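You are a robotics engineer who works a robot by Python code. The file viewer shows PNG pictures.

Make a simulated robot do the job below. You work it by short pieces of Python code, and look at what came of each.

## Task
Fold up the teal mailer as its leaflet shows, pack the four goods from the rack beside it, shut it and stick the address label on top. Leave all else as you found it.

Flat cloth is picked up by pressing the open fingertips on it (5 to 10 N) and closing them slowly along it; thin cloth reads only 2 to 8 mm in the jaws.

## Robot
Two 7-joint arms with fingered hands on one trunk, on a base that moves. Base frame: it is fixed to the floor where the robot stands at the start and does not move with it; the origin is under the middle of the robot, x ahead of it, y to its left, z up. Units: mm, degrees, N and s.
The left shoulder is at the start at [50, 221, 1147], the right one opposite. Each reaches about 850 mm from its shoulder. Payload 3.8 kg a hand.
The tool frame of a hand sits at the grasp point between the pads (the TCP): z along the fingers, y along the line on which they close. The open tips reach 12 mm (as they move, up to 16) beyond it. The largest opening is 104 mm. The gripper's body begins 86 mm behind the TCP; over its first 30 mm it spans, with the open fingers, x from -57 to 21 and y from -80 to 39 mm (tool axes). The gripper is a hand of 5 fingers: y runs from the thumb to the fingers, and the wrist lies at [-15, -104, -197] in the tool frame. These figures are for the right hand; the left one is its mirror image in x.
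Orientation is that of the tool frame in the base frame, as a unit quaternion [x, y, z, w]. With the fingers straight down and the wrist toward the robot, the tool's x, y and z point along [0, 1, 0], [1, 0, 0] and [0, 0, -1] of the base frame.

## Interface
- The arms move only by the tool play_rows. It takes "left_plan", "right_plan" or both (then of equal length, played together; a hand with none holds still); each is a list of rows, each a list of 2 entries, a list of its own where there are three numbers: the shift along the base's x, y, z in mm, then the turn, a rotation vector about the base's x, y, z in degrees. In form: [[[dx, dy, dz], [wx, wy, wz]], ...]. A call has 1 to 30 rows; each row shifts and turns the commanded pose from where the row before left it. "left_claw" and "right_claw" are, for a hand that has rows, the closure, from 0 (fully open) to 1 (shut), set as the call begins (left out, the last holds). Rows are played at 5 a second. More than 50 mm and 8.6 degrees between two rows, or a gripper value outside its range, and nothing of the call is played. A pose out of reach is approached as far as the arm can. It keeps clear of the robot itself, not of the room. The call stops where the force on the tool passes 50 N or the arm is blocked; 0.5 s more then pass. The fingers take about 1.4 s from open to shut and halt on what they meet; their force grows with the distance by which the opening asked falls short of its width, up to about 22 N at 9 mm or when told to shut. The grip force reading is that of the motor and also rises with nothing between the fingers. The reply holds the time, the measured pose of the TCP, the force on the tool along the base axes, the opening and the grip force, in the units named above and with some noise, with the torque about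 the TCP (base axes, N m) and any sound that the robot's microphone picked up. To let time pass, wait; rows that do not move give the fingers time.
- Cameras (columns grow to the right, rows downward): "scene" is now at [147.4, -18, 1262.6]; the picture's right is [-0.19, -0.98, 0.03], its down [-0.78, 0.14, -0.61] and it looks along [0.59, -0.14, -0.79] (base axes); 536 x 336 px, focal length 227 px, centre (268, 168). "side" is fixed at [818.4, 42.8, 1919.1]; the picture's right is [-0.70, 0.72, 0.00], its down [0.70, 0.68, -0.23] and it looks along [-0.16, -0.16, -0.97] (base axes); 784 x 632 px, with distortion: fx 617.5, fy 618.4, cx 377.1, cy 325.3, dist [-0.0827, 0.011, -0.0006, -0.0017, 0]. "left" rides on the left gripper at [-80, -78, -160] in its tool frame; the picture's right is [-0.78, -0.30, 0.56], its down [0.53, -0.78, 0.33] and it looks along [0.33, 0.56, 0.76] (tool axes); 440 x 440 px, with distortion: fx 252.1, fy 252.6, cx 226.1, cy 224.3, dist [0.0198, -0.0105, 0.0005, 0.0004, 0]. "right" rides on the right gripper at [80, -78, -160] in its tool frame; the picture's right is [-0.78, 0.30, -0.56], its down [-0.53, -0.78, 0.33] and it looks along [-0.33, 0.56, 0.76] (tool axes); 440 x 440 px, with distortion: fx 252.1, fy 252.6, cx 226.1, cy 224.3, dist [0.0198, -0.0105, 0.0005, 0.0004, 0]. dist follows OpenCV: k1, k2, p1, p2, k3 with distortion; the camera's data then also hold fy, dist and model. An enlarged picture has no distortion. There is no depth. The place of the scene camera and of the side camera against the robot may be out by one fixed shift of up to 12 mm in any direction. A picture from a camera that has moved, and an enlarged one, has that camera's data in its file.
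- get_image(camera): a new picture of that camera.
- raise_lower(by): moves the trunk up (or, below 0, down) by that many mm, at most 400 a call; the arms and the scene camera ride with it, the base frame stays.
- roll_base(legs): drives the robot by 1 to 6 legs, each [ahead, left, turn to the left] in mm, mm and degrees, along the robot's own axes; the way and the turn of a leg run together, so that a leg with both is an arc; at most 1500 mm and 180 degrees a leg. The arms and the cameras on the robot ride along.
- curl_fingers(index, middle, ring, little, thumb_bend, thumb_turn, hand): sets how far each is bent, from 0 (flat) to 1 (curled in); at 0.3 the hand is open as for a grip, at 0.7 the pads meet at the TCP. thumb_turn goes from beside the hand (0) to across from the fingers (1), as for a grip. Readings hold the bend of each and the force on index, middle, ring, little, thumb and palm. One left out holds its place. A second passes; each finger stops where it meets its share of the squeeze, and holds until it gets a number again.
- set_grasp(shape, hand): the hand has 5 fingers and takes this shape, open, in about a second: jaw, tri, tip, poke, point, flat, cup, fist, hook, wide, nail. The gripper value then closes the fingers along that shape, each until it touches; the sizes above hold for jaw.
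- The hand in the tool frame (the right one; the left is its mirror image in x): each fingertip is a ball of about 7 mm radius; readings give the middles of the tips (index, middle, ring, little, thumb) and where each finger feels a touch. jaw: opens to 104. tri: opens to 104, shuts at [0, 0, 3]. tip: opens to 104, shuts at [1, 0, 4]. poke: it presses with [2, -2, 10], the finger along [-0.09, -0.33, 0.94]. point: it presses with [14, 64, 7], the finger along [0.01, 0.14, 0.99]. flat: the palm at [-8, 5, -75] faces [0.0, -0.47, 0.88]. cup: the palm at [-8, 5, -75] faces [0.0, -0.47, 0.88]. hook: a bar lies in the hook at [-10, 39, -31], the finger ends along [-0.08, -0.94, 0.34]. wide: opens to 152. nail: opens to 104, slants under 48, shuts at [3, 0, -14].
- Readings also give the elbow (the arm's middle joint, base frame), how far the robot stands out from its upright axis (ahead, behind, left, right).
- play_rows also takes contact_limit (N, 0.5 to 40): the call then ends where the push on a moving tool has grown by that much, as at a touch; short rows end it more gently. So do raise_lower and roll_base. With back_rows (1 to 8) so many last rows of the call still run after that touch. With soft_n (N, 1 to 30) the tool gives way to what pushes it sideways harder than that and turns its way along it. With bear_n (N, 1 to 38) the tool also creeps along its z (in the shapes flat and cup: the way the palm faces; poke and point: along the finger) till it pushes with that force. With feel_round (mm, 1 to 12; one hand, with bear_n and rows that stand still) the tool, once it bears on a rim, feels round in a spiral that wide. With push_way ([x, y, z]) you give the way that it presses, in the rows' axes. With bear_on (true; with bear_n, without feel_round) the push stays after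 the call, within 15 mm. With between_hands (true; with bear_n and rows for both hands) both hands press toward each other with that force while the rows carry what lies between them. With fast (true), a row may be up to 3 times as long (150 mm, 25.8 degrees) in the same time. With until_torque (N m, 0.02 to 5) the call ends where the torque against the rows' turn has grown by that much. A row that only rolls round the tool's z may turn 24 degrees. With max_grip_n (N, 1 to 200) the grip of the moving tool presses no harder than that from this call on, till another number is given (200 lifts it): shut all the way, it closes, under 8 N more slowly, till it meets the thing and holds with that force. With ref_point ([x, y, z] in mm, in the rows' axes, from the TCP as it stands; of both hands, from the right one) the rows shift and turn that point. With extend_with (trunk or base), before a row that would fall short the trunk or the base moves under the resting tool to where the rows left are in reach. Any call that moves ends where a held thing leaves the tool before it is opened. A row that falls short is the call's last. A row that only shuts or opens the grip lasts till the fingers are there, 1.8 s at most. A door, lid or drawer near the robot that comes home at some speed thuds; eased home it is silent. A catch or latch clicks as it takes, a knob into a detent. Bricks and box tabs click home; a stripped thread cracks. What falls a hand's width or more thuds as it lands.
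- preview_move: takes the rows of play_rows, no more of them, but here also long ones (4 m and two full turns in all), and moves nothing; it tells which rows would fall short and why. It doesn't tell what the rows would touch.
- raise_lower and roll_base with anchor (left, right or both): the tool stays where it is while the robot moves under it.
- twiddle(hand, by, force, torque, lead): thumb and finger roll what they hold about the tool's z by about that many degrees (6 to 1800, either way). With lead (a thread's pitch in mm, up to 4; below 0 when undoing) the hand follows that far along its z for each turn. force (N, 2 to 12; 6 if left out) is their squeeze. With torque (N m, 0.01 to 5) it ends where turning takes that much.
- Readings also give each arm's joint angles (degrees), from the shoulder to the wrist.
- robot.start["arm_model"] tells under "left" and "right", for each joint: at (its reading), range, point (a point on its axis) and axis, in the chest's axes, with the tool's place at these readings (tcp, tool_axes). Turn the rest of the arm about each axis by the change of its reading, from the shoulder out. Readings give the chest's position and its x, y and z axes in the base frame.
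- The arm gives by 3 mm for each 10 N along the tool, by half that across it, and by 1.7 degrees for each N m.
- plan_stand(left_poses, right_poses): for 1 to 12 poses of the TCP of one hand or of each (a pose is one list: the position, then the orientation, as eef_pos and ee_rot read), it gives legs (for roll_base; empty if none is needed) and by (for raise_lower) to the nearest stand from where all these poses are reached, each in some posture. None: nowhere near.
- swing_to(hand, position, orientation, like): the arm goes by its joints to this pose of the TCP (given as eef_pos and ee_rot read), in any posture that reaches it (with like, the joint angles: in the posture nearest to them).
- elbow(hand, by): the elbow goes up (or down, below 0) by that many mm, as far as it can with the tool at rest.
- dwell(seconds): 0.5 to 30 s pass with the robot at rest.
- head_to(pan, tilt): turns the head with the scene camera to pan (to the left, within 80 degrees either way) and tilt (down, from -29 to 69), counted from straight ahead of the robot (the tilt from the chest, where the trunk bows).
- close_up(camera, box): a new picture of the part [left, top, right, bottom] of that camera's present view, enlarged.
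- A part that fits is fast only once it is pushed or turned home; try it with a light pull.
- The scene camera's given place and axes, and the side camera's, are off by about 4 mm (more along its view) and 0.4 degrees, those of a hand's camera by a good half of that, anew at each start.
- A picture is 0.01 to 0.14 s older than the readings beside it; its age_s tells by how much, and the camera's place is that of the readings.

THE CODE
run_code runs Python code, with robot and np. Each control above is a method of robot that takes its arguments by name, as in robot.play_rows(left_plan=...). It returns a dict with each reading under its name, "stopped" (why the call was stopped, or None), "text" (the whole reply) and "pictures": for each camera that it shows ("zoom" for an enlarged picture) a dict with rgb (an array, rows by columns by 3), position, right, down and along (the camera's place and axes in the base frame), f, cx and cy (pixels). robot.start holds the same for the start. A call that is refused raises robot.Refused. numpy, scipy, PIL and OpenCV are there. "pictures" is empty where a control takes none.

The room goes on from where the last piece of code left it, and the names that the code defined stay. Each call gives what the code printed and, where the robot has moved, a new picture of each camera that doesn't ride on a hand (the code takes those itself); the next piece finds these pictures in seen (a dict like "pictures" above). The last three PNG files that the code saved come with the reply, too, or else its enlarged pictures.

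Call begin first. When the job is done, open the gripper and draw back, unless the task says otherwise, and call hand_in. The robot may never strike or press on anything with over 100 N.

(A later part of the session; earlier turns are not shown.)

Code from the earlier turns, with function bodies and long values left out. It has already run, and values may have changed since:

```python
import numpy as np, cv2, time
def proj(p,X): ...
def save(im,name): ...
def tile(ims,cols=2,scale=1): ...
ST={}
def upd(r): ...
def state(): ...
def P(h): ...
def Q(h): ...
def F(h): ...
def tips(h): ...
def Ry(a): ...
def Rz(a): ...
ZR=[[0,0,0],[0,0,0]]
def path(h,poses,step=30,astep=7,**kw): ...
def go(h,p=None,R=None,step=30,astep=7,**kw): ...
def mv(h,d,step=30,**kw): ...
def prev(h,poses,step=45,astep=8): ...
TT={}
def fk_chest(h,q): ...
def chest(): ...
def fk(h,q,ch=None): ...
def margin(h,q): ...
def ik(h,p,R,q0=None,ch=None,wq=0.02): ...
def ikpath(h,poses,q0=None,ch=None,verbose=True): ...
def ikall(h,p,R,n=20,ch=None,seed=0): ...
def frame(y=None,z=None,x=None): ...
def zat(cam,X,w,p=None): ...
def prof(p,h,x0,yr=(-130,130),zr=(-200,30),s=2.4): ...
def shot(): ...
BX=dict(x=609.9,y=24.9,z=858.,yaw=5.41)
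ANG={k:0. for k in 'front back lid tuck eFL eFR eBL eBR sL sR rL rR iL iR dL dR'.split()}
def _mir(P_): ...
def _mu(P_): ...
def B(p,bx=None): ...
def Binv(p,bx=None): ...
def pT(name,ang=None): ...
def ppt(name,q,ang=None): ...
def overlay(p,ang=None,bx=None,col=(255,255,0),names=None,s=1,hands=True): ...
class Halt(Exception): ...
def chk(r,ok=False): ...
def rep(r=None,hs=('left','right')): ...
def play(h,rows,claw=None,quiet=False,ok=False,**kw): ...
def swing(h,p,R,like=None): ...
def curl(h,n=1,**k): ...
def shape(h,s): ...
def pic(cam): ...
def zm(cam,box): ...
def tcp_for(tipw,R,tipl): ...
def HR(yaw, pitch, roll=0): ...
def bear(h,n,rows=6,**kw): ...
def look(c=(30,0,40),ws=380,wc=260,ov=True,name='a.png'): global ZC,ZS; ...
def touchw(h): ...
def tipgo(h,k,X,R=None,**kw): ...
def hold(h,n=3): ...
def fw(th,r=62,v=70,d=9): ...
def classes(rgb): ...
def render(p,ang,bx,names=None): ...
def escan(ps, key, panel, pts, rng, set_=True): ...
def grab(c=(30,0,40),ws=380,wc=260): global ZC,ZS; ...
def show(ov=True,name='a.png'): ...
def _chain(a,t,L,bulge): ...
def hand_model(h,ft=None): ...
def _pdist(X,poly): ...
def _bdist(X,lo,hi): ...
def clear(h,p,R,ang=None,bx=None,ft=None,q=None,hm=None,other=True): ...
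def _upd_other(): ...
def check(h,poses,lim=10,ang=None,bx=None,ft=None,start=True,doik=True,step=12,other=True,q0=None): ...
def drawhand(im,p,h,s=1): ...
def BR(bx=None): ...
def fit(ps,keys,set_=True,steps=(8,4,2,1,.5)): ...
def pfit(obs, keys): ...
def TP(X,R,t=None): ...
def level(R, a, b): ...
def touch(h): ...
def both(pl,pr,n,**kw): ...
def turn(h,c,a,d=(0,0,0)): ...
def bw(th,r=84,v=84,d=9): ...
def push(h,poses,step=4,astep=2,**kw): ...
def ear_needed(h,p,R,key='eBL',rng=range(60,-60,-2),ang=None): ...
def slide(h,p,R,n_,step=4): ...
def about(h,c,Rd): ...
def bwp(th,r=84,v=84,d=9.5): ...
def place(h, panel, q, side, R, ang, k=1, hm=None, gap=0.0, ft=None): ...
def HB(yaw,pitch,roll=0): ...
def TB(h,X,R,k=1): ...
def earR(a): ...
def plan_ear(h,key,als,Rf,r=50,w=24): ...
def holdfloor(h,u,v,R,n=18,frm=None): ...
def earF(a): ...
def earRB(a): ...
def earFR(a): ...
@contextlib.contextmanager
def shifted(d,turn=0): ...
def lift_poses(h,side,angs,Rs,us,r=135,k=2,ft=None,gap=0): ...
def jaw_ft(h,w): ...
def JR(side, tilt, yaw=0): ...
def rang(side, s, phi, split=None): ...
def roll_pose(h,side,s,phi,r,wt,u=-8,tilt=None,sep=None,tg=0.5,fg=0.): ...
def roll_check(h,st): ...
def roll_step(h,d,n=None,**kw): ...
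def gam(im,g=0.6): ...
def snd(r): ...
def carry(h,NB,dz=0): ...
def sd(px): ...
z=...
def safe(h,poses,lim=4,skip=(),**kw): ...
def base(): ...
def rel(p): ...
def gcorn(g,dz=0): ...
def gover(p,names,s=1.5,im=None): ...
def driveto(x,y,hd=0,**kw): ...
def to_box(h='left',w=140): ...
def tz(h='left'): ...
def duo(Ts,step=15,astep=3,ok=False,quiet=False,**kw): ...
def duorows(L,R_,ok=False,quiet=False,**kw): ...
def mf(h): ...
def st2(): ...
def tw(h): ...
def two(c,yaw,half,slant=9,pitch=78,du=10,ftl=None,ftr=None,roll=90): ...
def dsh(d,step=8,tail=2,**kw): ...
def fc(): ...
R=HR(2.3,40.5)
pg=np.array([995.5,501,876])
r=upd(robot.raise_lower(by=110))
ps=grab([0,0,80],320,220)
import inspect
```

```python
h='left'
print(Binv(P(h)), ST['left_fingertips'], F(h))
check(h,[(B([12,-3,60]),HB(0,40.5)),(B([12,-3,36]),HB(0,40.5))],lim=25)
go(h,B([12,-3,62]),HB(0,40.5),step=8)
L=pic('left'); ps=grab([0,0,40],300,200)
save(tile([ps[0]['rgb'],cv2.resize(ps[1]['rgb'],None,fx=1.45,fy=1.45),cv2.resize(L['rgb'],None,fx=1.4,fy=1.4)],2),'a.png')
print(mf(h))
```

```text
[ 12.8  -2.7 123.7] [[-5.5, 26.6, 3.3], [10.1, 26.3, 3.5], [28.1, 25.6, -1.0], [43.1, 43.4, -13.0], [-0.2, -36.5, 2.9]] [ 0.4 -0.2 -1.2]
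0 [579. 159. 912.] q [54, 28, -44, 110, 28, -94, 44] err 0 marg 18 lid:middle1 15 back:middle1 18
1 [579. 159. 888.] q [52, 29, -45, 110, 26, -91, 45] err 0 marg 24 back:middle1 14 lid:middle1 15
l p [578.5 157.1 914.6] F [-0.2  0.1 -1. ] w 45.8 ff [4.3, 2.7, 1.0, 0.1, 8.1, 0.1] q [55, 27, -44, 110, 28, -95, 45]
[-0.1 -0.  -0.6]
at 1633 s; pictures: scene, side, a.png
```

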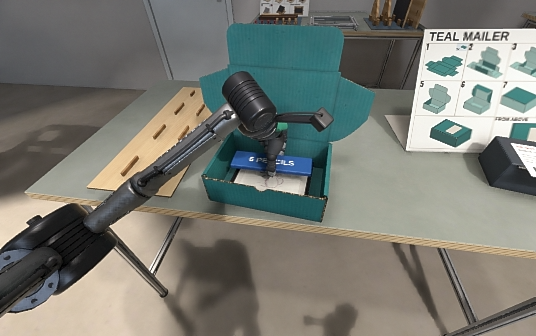

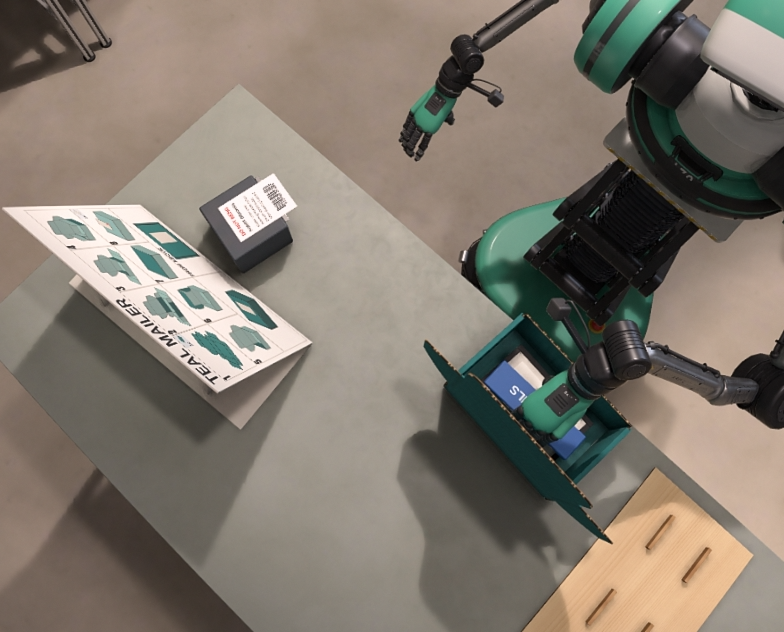

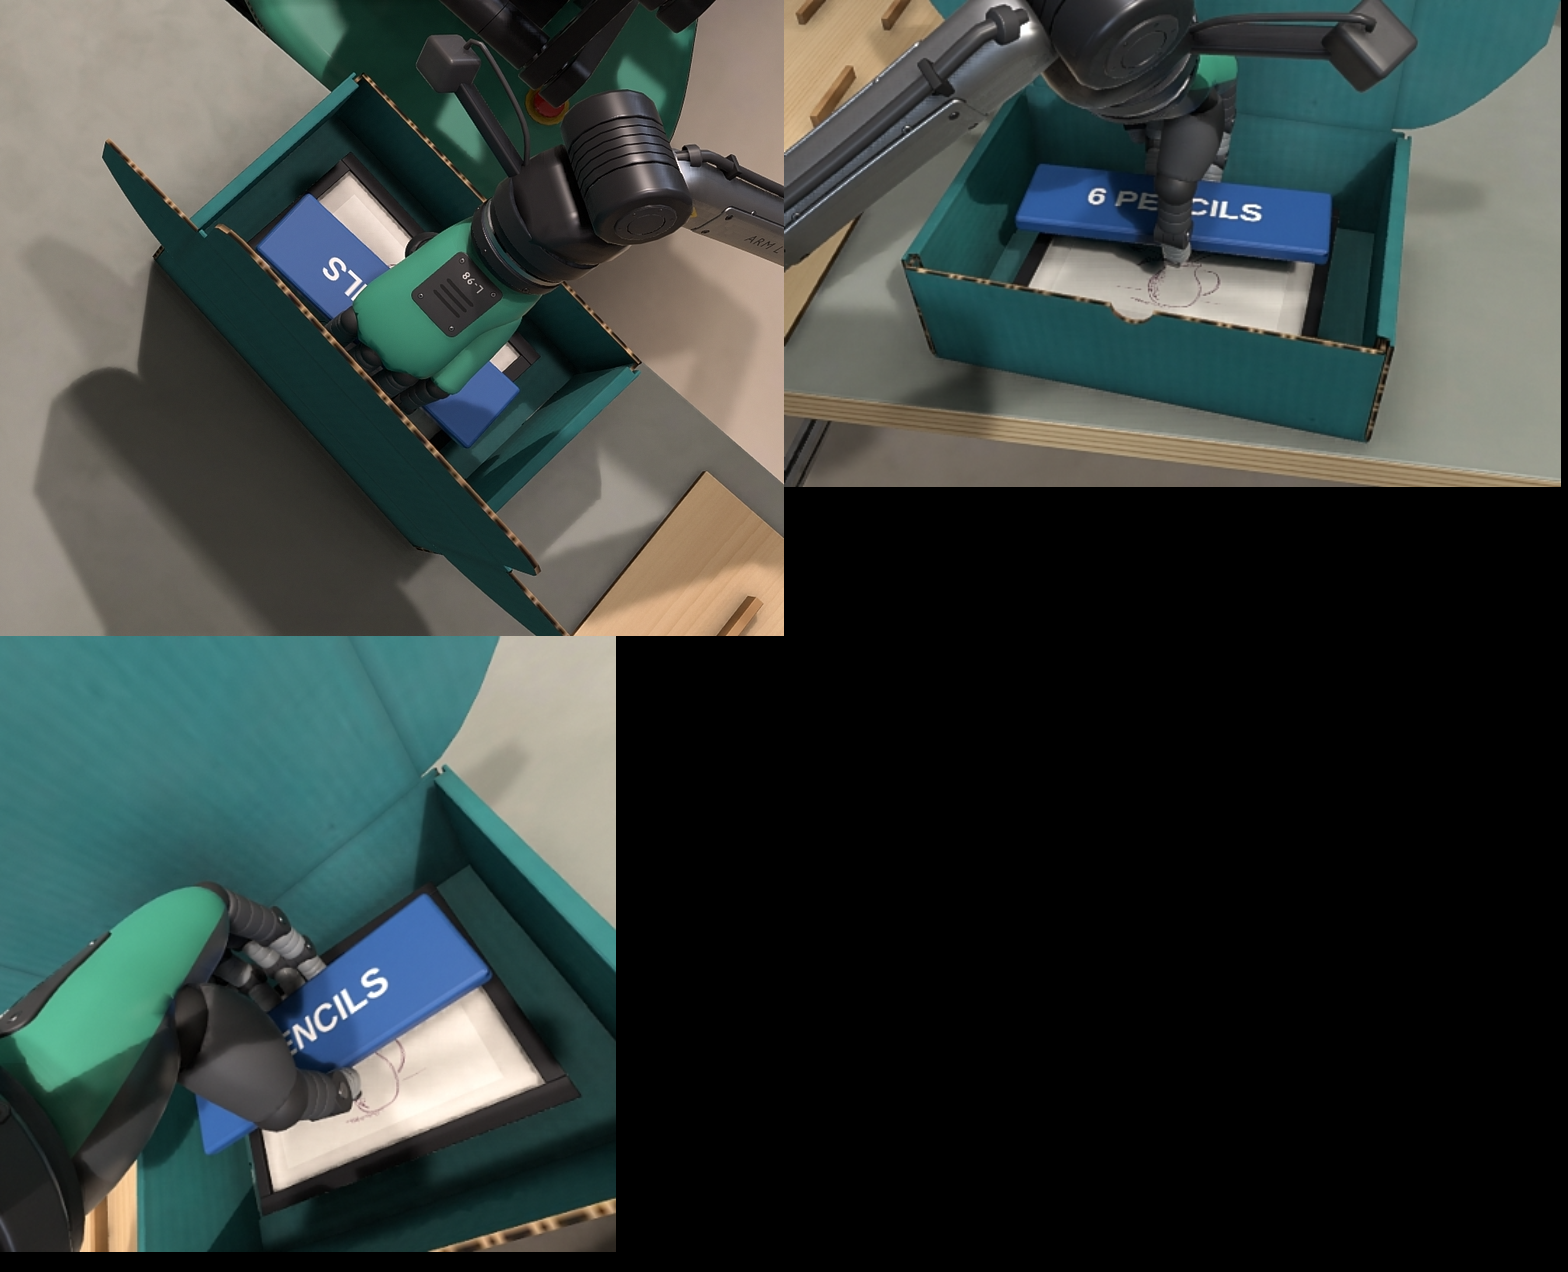

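```python
go(h,B([12,-3,46]),None,step=5,quiet=True)
f0=mf(h); print(f0)
r=mv(h,[0,0,-14],step=1.5,contact_limit=1.5,ok=True)
print(Binv(P(h)), mf(h)-f0, ST['left_finger forces'], ST['left_grip_width'])
L=pic('left'); ps=grab([0,0,40],300,200)
save(tile([ps[0]['rgb'],cv2.resize(ps[1]['rgb'],None,fx=1.45,fy=1.45),cv2.resize(L['rgb'],None,fx=1.4,fy=1.4)],2),'a.png')
```

```text
[-0.1 -0.  -0.6]
STOPPED: stopped in row 9 (left hand): the force on the tool changed by as much as was asked; the commanded pose now lies on the row's line, as far along as the tool got
  > stopped in row 9 (left hand): the force on the tool changed by as much as was asked; the commanded pose now lies on the row's line, as far along as the tool got
l p [578.5 159.6 889.7] F [-0.1 -0.1 -0.3] w 45.1 ff [4.4, 2.3, 0.8, 0.0, 7.5, 0.0] q [52, 28, -45, 110, 26, -92, 45]
[11.7 -1.9 37.7] [0. 0. 0.] [4.4, 2.3, 0.8, 0.0, 7.5, 0.0] 45.1
at 1636 s; pictures: scene, side, a.png
```

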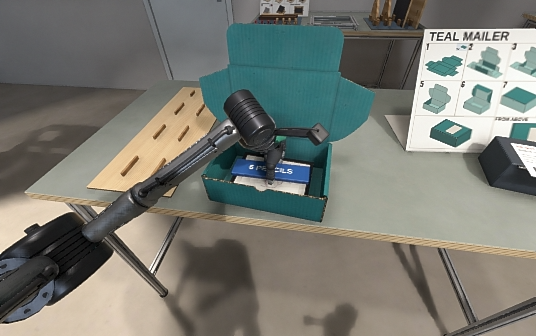

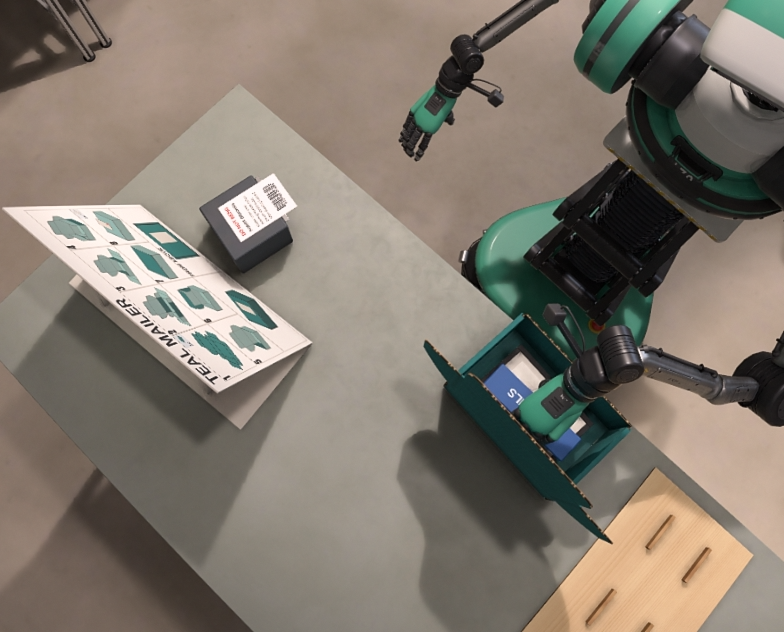

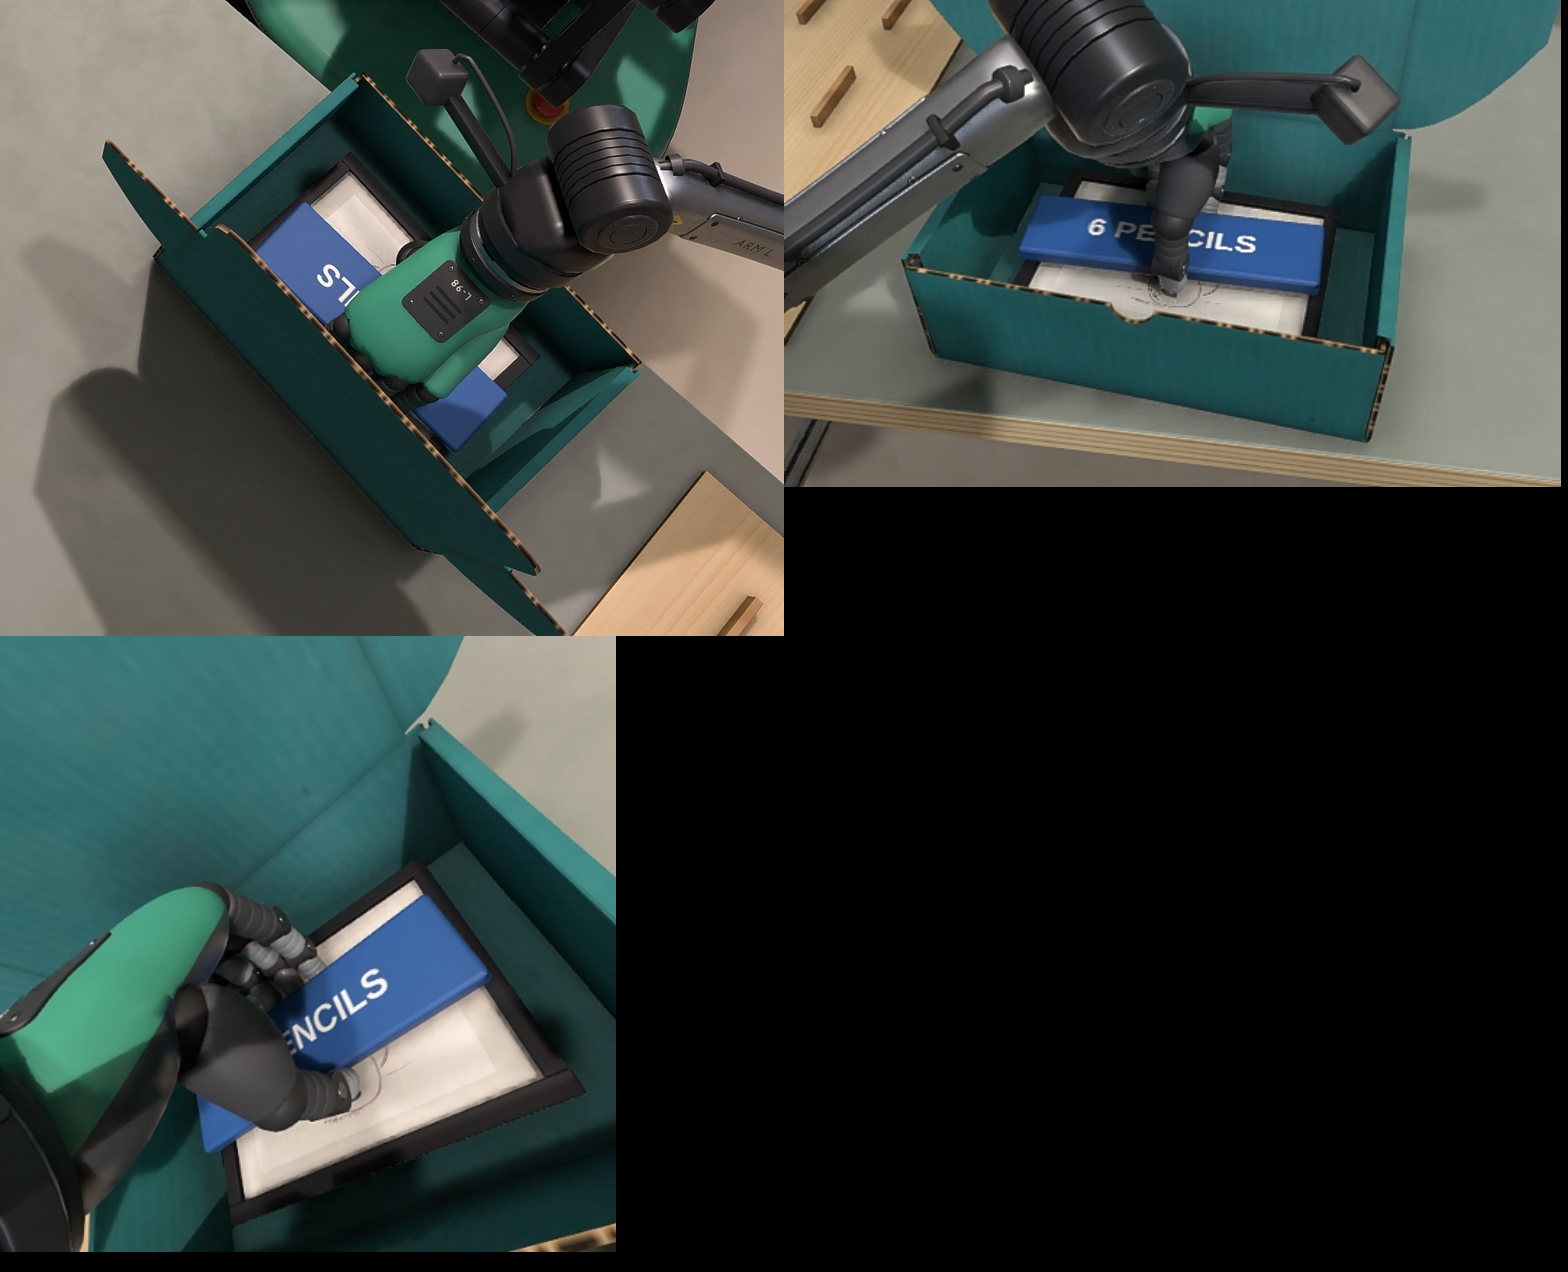

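```python
state(); print(mf(h)-f0, Binv(P(h)))
mv(h,[0,0,-1.0],step=1,quiet=True); state(); print(mf(h)-f0, Binv(P(h)), touch(h))
```

```text
[ 0.2  0.3 -0.2] [11.8 -1.9 37.7]
[0.1 0.1 1.4] [11.2 -3.4 38. ] {'ix': [34.0, -10.0, 32.0], 'mid': [33.0, 7.0, 34.0], 'ring': [29.0, 24.0, 38.0], 'th': [-20.0, -3.0, 35.0]}
at 1638 s; pictures: scene, side
```

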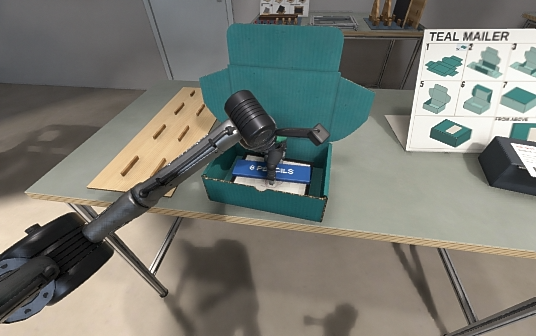

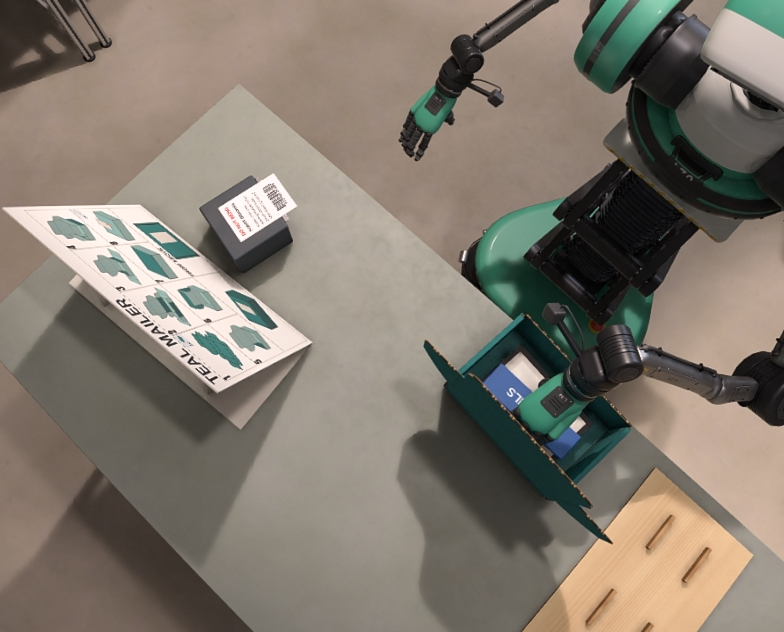

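```python
play(h,[ZR]*5,claw=1-62/104,ok=True)
print(ST['left_fingertips'])
mv(h,[0,0,30],step=6,ok=True)
go(h,B([-10,0,140]),None,step=15,max_grip_n=200)
L=pic('left'); ps=grab([0,0,40],300,200)
save(tile([ps[0]['rgb'],cv2.resize(ps[1]['rgb'],None,fx=1.45,fy=1.45),cv2.resize(L['rgb'],None,fx=1.4,fy=1.4)],2),'a.png')
```

```text
l p [577.9 158.1 889.8] F [-0.4 -0.4  1.2] w 62.3 ff [0.1, 0.6, 0.1, 0.0, 0.1, 0.1] q [52, 28, -45, 110, 26, -92, 45]
[[-5.7, 37.6, 4.2], [11.9, 37.8, 3.9], [27.2, 38.4, 0.2], [43.4, 41.2, -11.6], [-0.3, -39.3, 3.6]]
l p [578.5 159.3 917.8] F [ 0.  -0.5  0.4] w 62.2 ff [0.1, 0.0, 0.0, 0.1, 0.0, 0.0] q [55, 27, -43, 111, 28, -95, 44]
l p [556.8 162.7 992.9] F [-0.2  0.3 -0.8] w 62.2 ff [0.0, 0.0, 0.0, 0.1, 0.1, 0.1] q [61, 26, -39, 115, 33, -107, 44]
at 1643 s; pictures: scene, side, a.png
```

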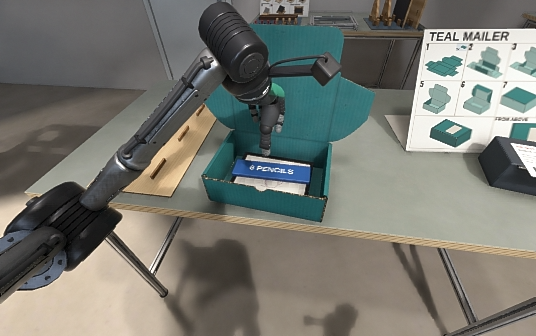

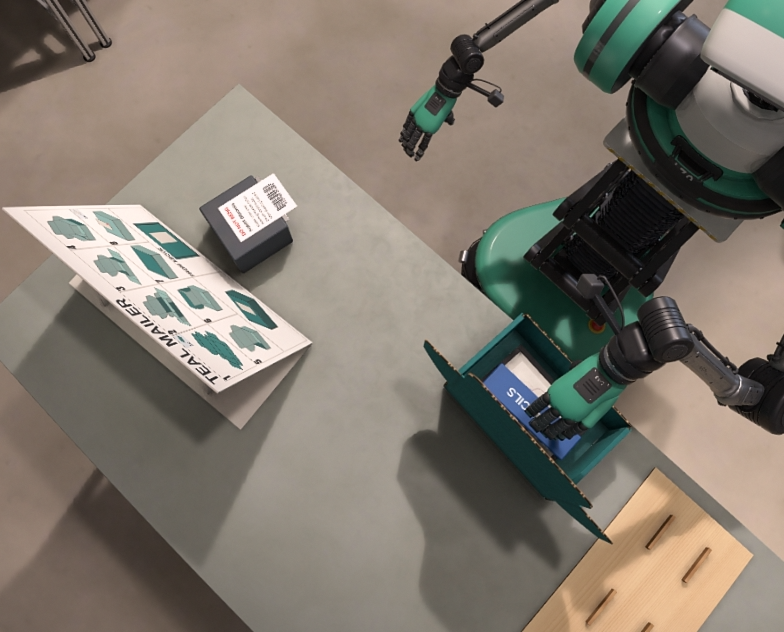

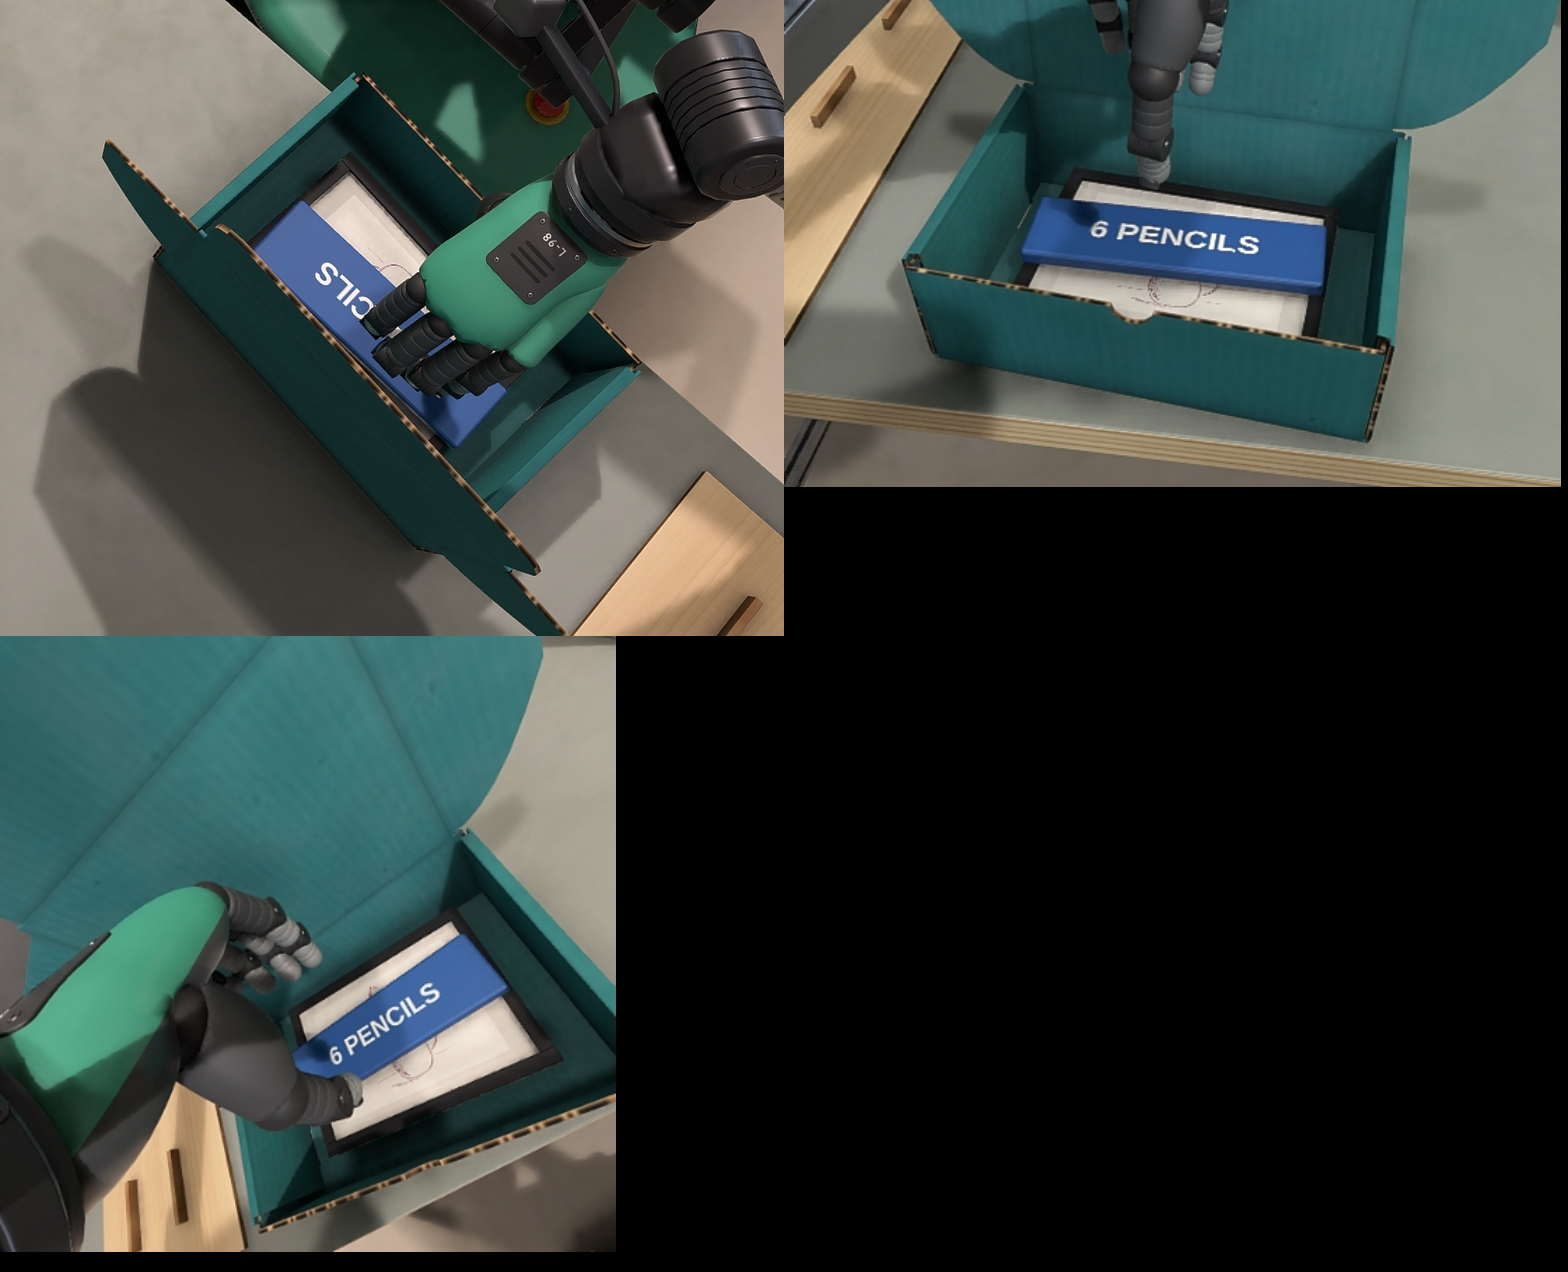

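```python
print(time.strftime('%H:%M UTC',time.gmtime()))
go(h,B([-150,30,160]),HB(0,30),step=25,astep=4)
CT={};TT={}
for c in (0,0.15,0.3,0.4,0.5,0.6,0.7,0.8,0.9,1.0):
    curl(h,index=c,middle=c,ring=c,little=c,thumb_bend=0.1,thumb_turn=1); CT[c]=np.array(ST['left_fingertips']); print(c,CT[c][:4].round().tolist())
curl(h,index=.3,middle=.3,ring=.3,little=.3)
for b in (0,0.15,0.3,0.45,0.6):
    curl(h,thumb_bend=b,thumb_turn=1); TT[b]=np.array(ST['left_fingertips'])[4]; print('th',b,TT[b])
for t in (0.75,0.5):
    curl(h,thumb_bend=0.3,thumb_turn=t); print('turn',t,ST['left_fingertips'][4])
curl(h,thumb_bend=0.3,thumb_turn=1)
print(robot.dwell(seconds=.5)['text'][-900:])
z=zm('side',[0,190,330,440]); save(np.ascontiguousarray(cv2.resize(np.rot90(z['rgb'],2),None,fx=1.6,fy=1.6)),'a.png')
```

```text
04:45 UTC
  > left hand out of reach, approached as far as the arm can: row 5 (row 5: joint 4 at its end (1 is at the shoulder); short by 11.0 mm and 1.0 degrees)
l p [ 453.1  194.  1006.1] F [-0.3  0.3 -0.7] w 62.2 ff [0.1, 0.1, 0.1, 0.1, 0.1, 0.0] q [58, 45, -40, 144, 41, -107, 60]
r p [ 203.6 -371.4  639.7] F [ 0.2 -0.4 -0.5] w 102.9 ff [0.0, 0.0, 0.0, 0.1, 0.0, 0.0] q [-58, 23, 34, 116, 65, -33, -33]
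Traceback (most recent call last):
  File "code185", line 2, in <module>
    go(h,B([-150,30,160]),HB(0,30),step=25,astep=4)
    ~~^^^^^^^^^^^^^^^^^^^^^^^^^^^^^^^^^^^^^^^^^^^^^
Halt: None
at 1644 s; pictures: scene, side
```

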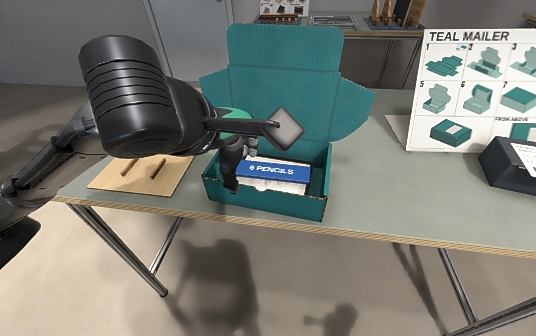

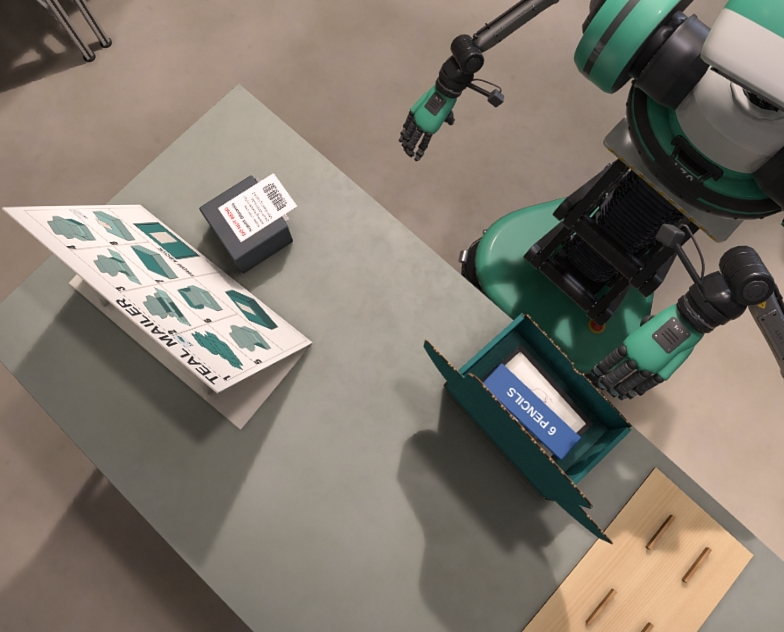

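```python
mv(h,[30,0,10],quiet=True)
driveto(-120,170,0)
CT={};TT={}
for c in (0,0.15,0.3,0.4,0.5,0.6,0.7,0.8,0.9,1.0):
    curl(h,index=c,middle=c,ring=c,little=c,thumb_bend=0.1,thumb_turn=1); CT[c]=np.array(ST['left_fingertips']); print(c,CT[c][:4].round().tolist())
curl(h,n=2,index=.3,middle=.3,ring=.3,little=.3)
for b in (0,0.15,0.3,0.45,0.6):
    curl(h,thumb_bend=b,thumb_turn=1); TT[b]=np.array(ST['left_fingertips'])[4]; print('th',b,TT[b])
for t in (0.75,0.5):
    curl(h,thumb_bend=0.3,thumb_turn=t); print('turn',t,ST['left_fingertips'][4])
curl(h,thumb_bend=0.3,thumb_turn=1)
print(robot.dwell(seconds=.5)['text'][-900:])
z=zm('side',[0,190,330,440]); save(np.ascontiguousarray(cv2.resize(np.rot90(z['rgb'],2),None,fx=1.6,fy=1.6)),'a.png')
```

```text
base [-121.7  169.2    0.4]
0 [[-10.0, 77.0, -7.0], [11.0, 82.0, -4.0], [31.0, 80.0, -11.0], [48.0, 63.0, -23.0]]
0.15 [[-10.0, 80.0, -8.0], [11.0, 85.0, -2.0], [30.0, 80.0, -9.0], [48.0, 67.0, -26.0]]
0.3 [[-6.0, 59.0, 3.0], [11.0, 60.0, 4.0], [28.0, 60.0, -0.0], [43.0, 57.0, -19.0]]
0.4 [[-6.0, 47.0, 4.0], [12.0, 46.0, 4.0], [28.0, 47.0, 0.0], [42.0, 47.0, -15.0]]
0.5 [[-6.0, 34.0, 4.0], [11.0, 34.0, 4.0], [27.0, 33.0, -0.0], [43.0, 35.0, -12.0]]
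0.6 [[-6.0, 20.0, 4.0], [11.0, 20.0, 4.0], [27.0, 21.0, 0.0], [43.0, 23.0, -12.0]]
0.7 [[-7.0, 7.0, 4.0], [12.0, 8.0, 5.0], [27.0, 8.0, -1.0], [42.0, 10.0, -12.0]]
0.8 [[-5.0, -4.0, -3.0], [9.0, -8.0, -11.0], [24.0, -10.0, -15.0], [34.0, -7.0, -24.0]]
0.9 [[-5.0, -15.0, -18.0], [9.0, -15.0, -33.0], [23.0, -19.0, -36.0], [34.0, -16.0, -43.0]]
1.0 [[-4.0, -18.0, -33.0], [9.0, -12.0, -52.0], [23.0, -17.0, -55.0], [34.0, -15.0, -61.0]]
th 0 [ -2.8 -75.2  -5.3]
th 0.15 [ -1.4 -71.9  -3.7]
th 0.3 [  0.3 -59.7   2.3]
th 0.45 [ -0.2 -40.2   4.7]
th 0.6 [  0.3 -21.    3.2]
turn 0.75 [-36.9, -60.7, -2.0]
turn 0.5 [-67.5, -56.4, -17.6]
6]
left_elbow: [127.2, 575.3, 1017.8]
right_eef_pos: [50.0, -280.2, 640.8]
right_ee_rot: [0.708, 0.706, -0.027, -0.026]
right_wrist_force: [-0.7, 0.3, -0.2]
right_mean force: [-0.2, 0.23, -0.15]
right_moment: [0.01, -0.01, 0.02]
right_grip_width: 102.9
right_gripper_force: 0.1
right_shape: jaw
right_bend: [0.31, 0.3, 0.3, 0.3, 0.3, 0.97]
right_finger forces: [0.0, 0.1, 0.1, 0.0, 0.0, 0.0]
right_fingertips: [[6.6, 56.7, 2.8], [-10.5, 58.8, 4.4], [-27.3, 59.2, -0.4], [-43.3, 56.4, -18.8], [0.0, -59.4, 1.7]]
right_joint angles: [-58.5, 22.8, 34.1, 115.7, 65.2, -32.9, -32.6]
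right_elbow: [-299.6, -179.4, 1012.3]
trunk travel left (down, up): [-216.0, 240.0]
robot x, y, heading: [-121.8, 169.2, 0.4]
stands out: [520.0, 368.0, 477.0, 515.0]
chest position: [-105.5, 169.7, 1142.7]
chest axes: [[0.9884, 0.0021, -0.1516], [-0.0021, 1.0, 0.0], [0.1516, 0.0003, 0.9884]]
head pan, tilt: [10.1, 34.9]
at 1671 s; pictures: scene, side, a.png
```

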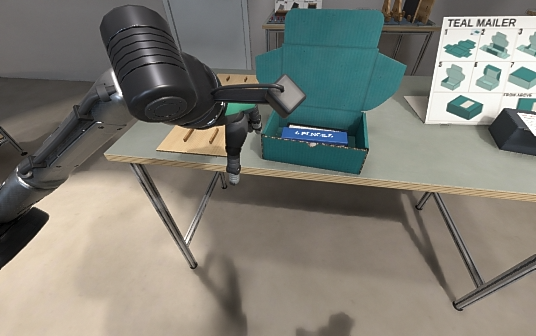

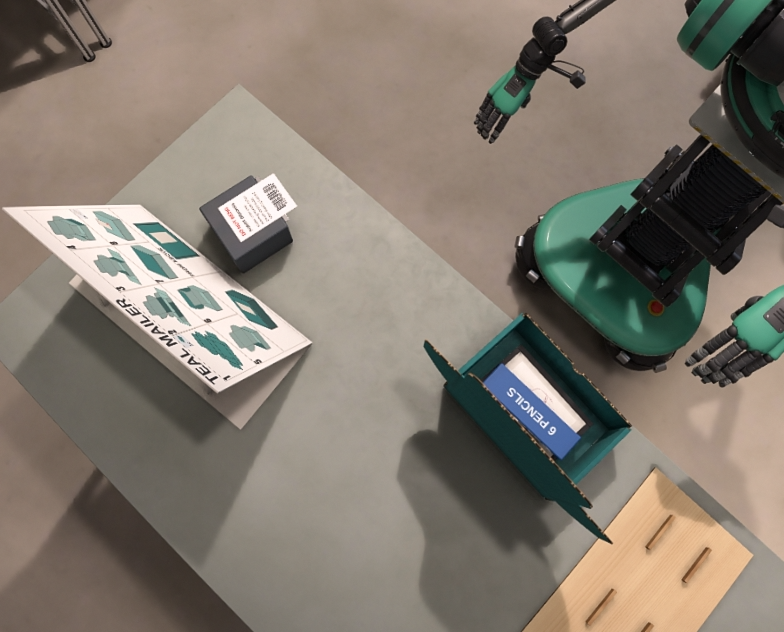

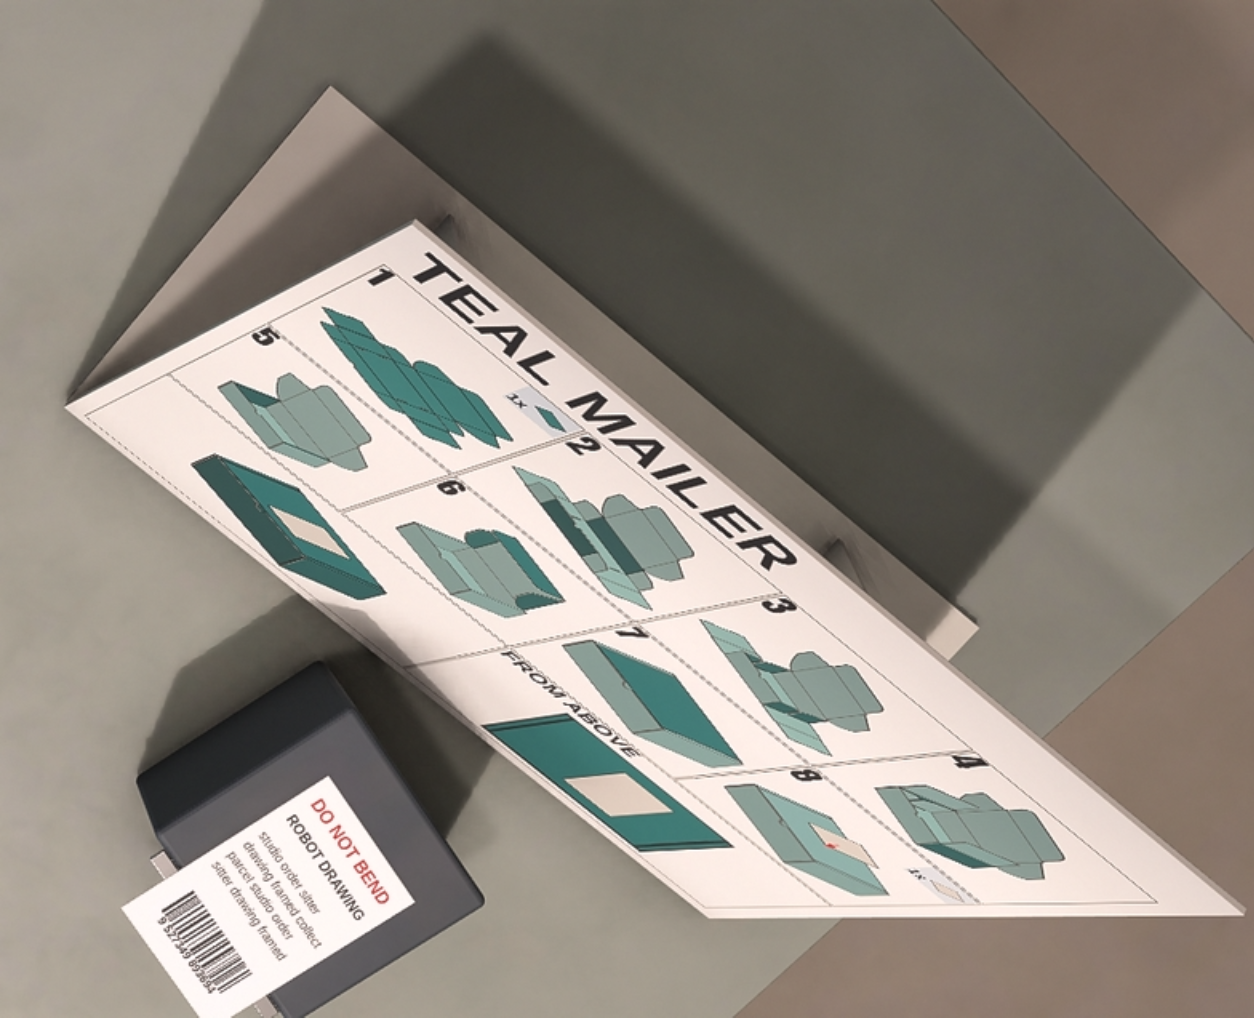

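```python
upd(robot.head_to(pan=0,tilt=25))
ps=grab([30,0,120],440,230); fit(ps,['x','y','yaw','lid','tuck','dL','dR']); show(True,'a.png')
curl(h,n=2,index=.8,middle=.8,ring=.8,little=.8,thumb_bend=0.15,thumb_turn=1)
def hover(p,h,s=1):
    im=np.ascontiguousarray(cv2.resize(p['rgb'],None,fx=s,fy=s)); S,N=hand_model(h); X=P(h)+Q(h).apply(S[:,:3]); uv=proj(p,X)
    for a,n in zip(uv,N):
        if n[:3] in('ind','thu') and a[0]>-5e3: cv2.circle(im,(int((a[0]+.5)*s),int((a[1]+.5)*s)),2,(255,255,0),-1)
    return im
z=zm('left',[60,120,320,380]); z2=zat('scene',P(h)-[30,0,-20],170)
save(tile([hover(z,h,2),hover(z2,h,1.6)],2),'b.png'); print(ST['left_fingertips'])
```

```text
fit x=567.0 y=162.0 yaw=-5.1 lid=-1.5 tuck=-0.5 dL=2.5 dR=-1.0
[[-4.9, -7.8, -7.4], [10.1, -9.8, -16.1], [25.3, -11.1, -20.2], [44.6, 16.4, -8.7], [0.5, -70.9, -3.7]]
at 1674 s; pictures: scene, side, a.png, b.png
```

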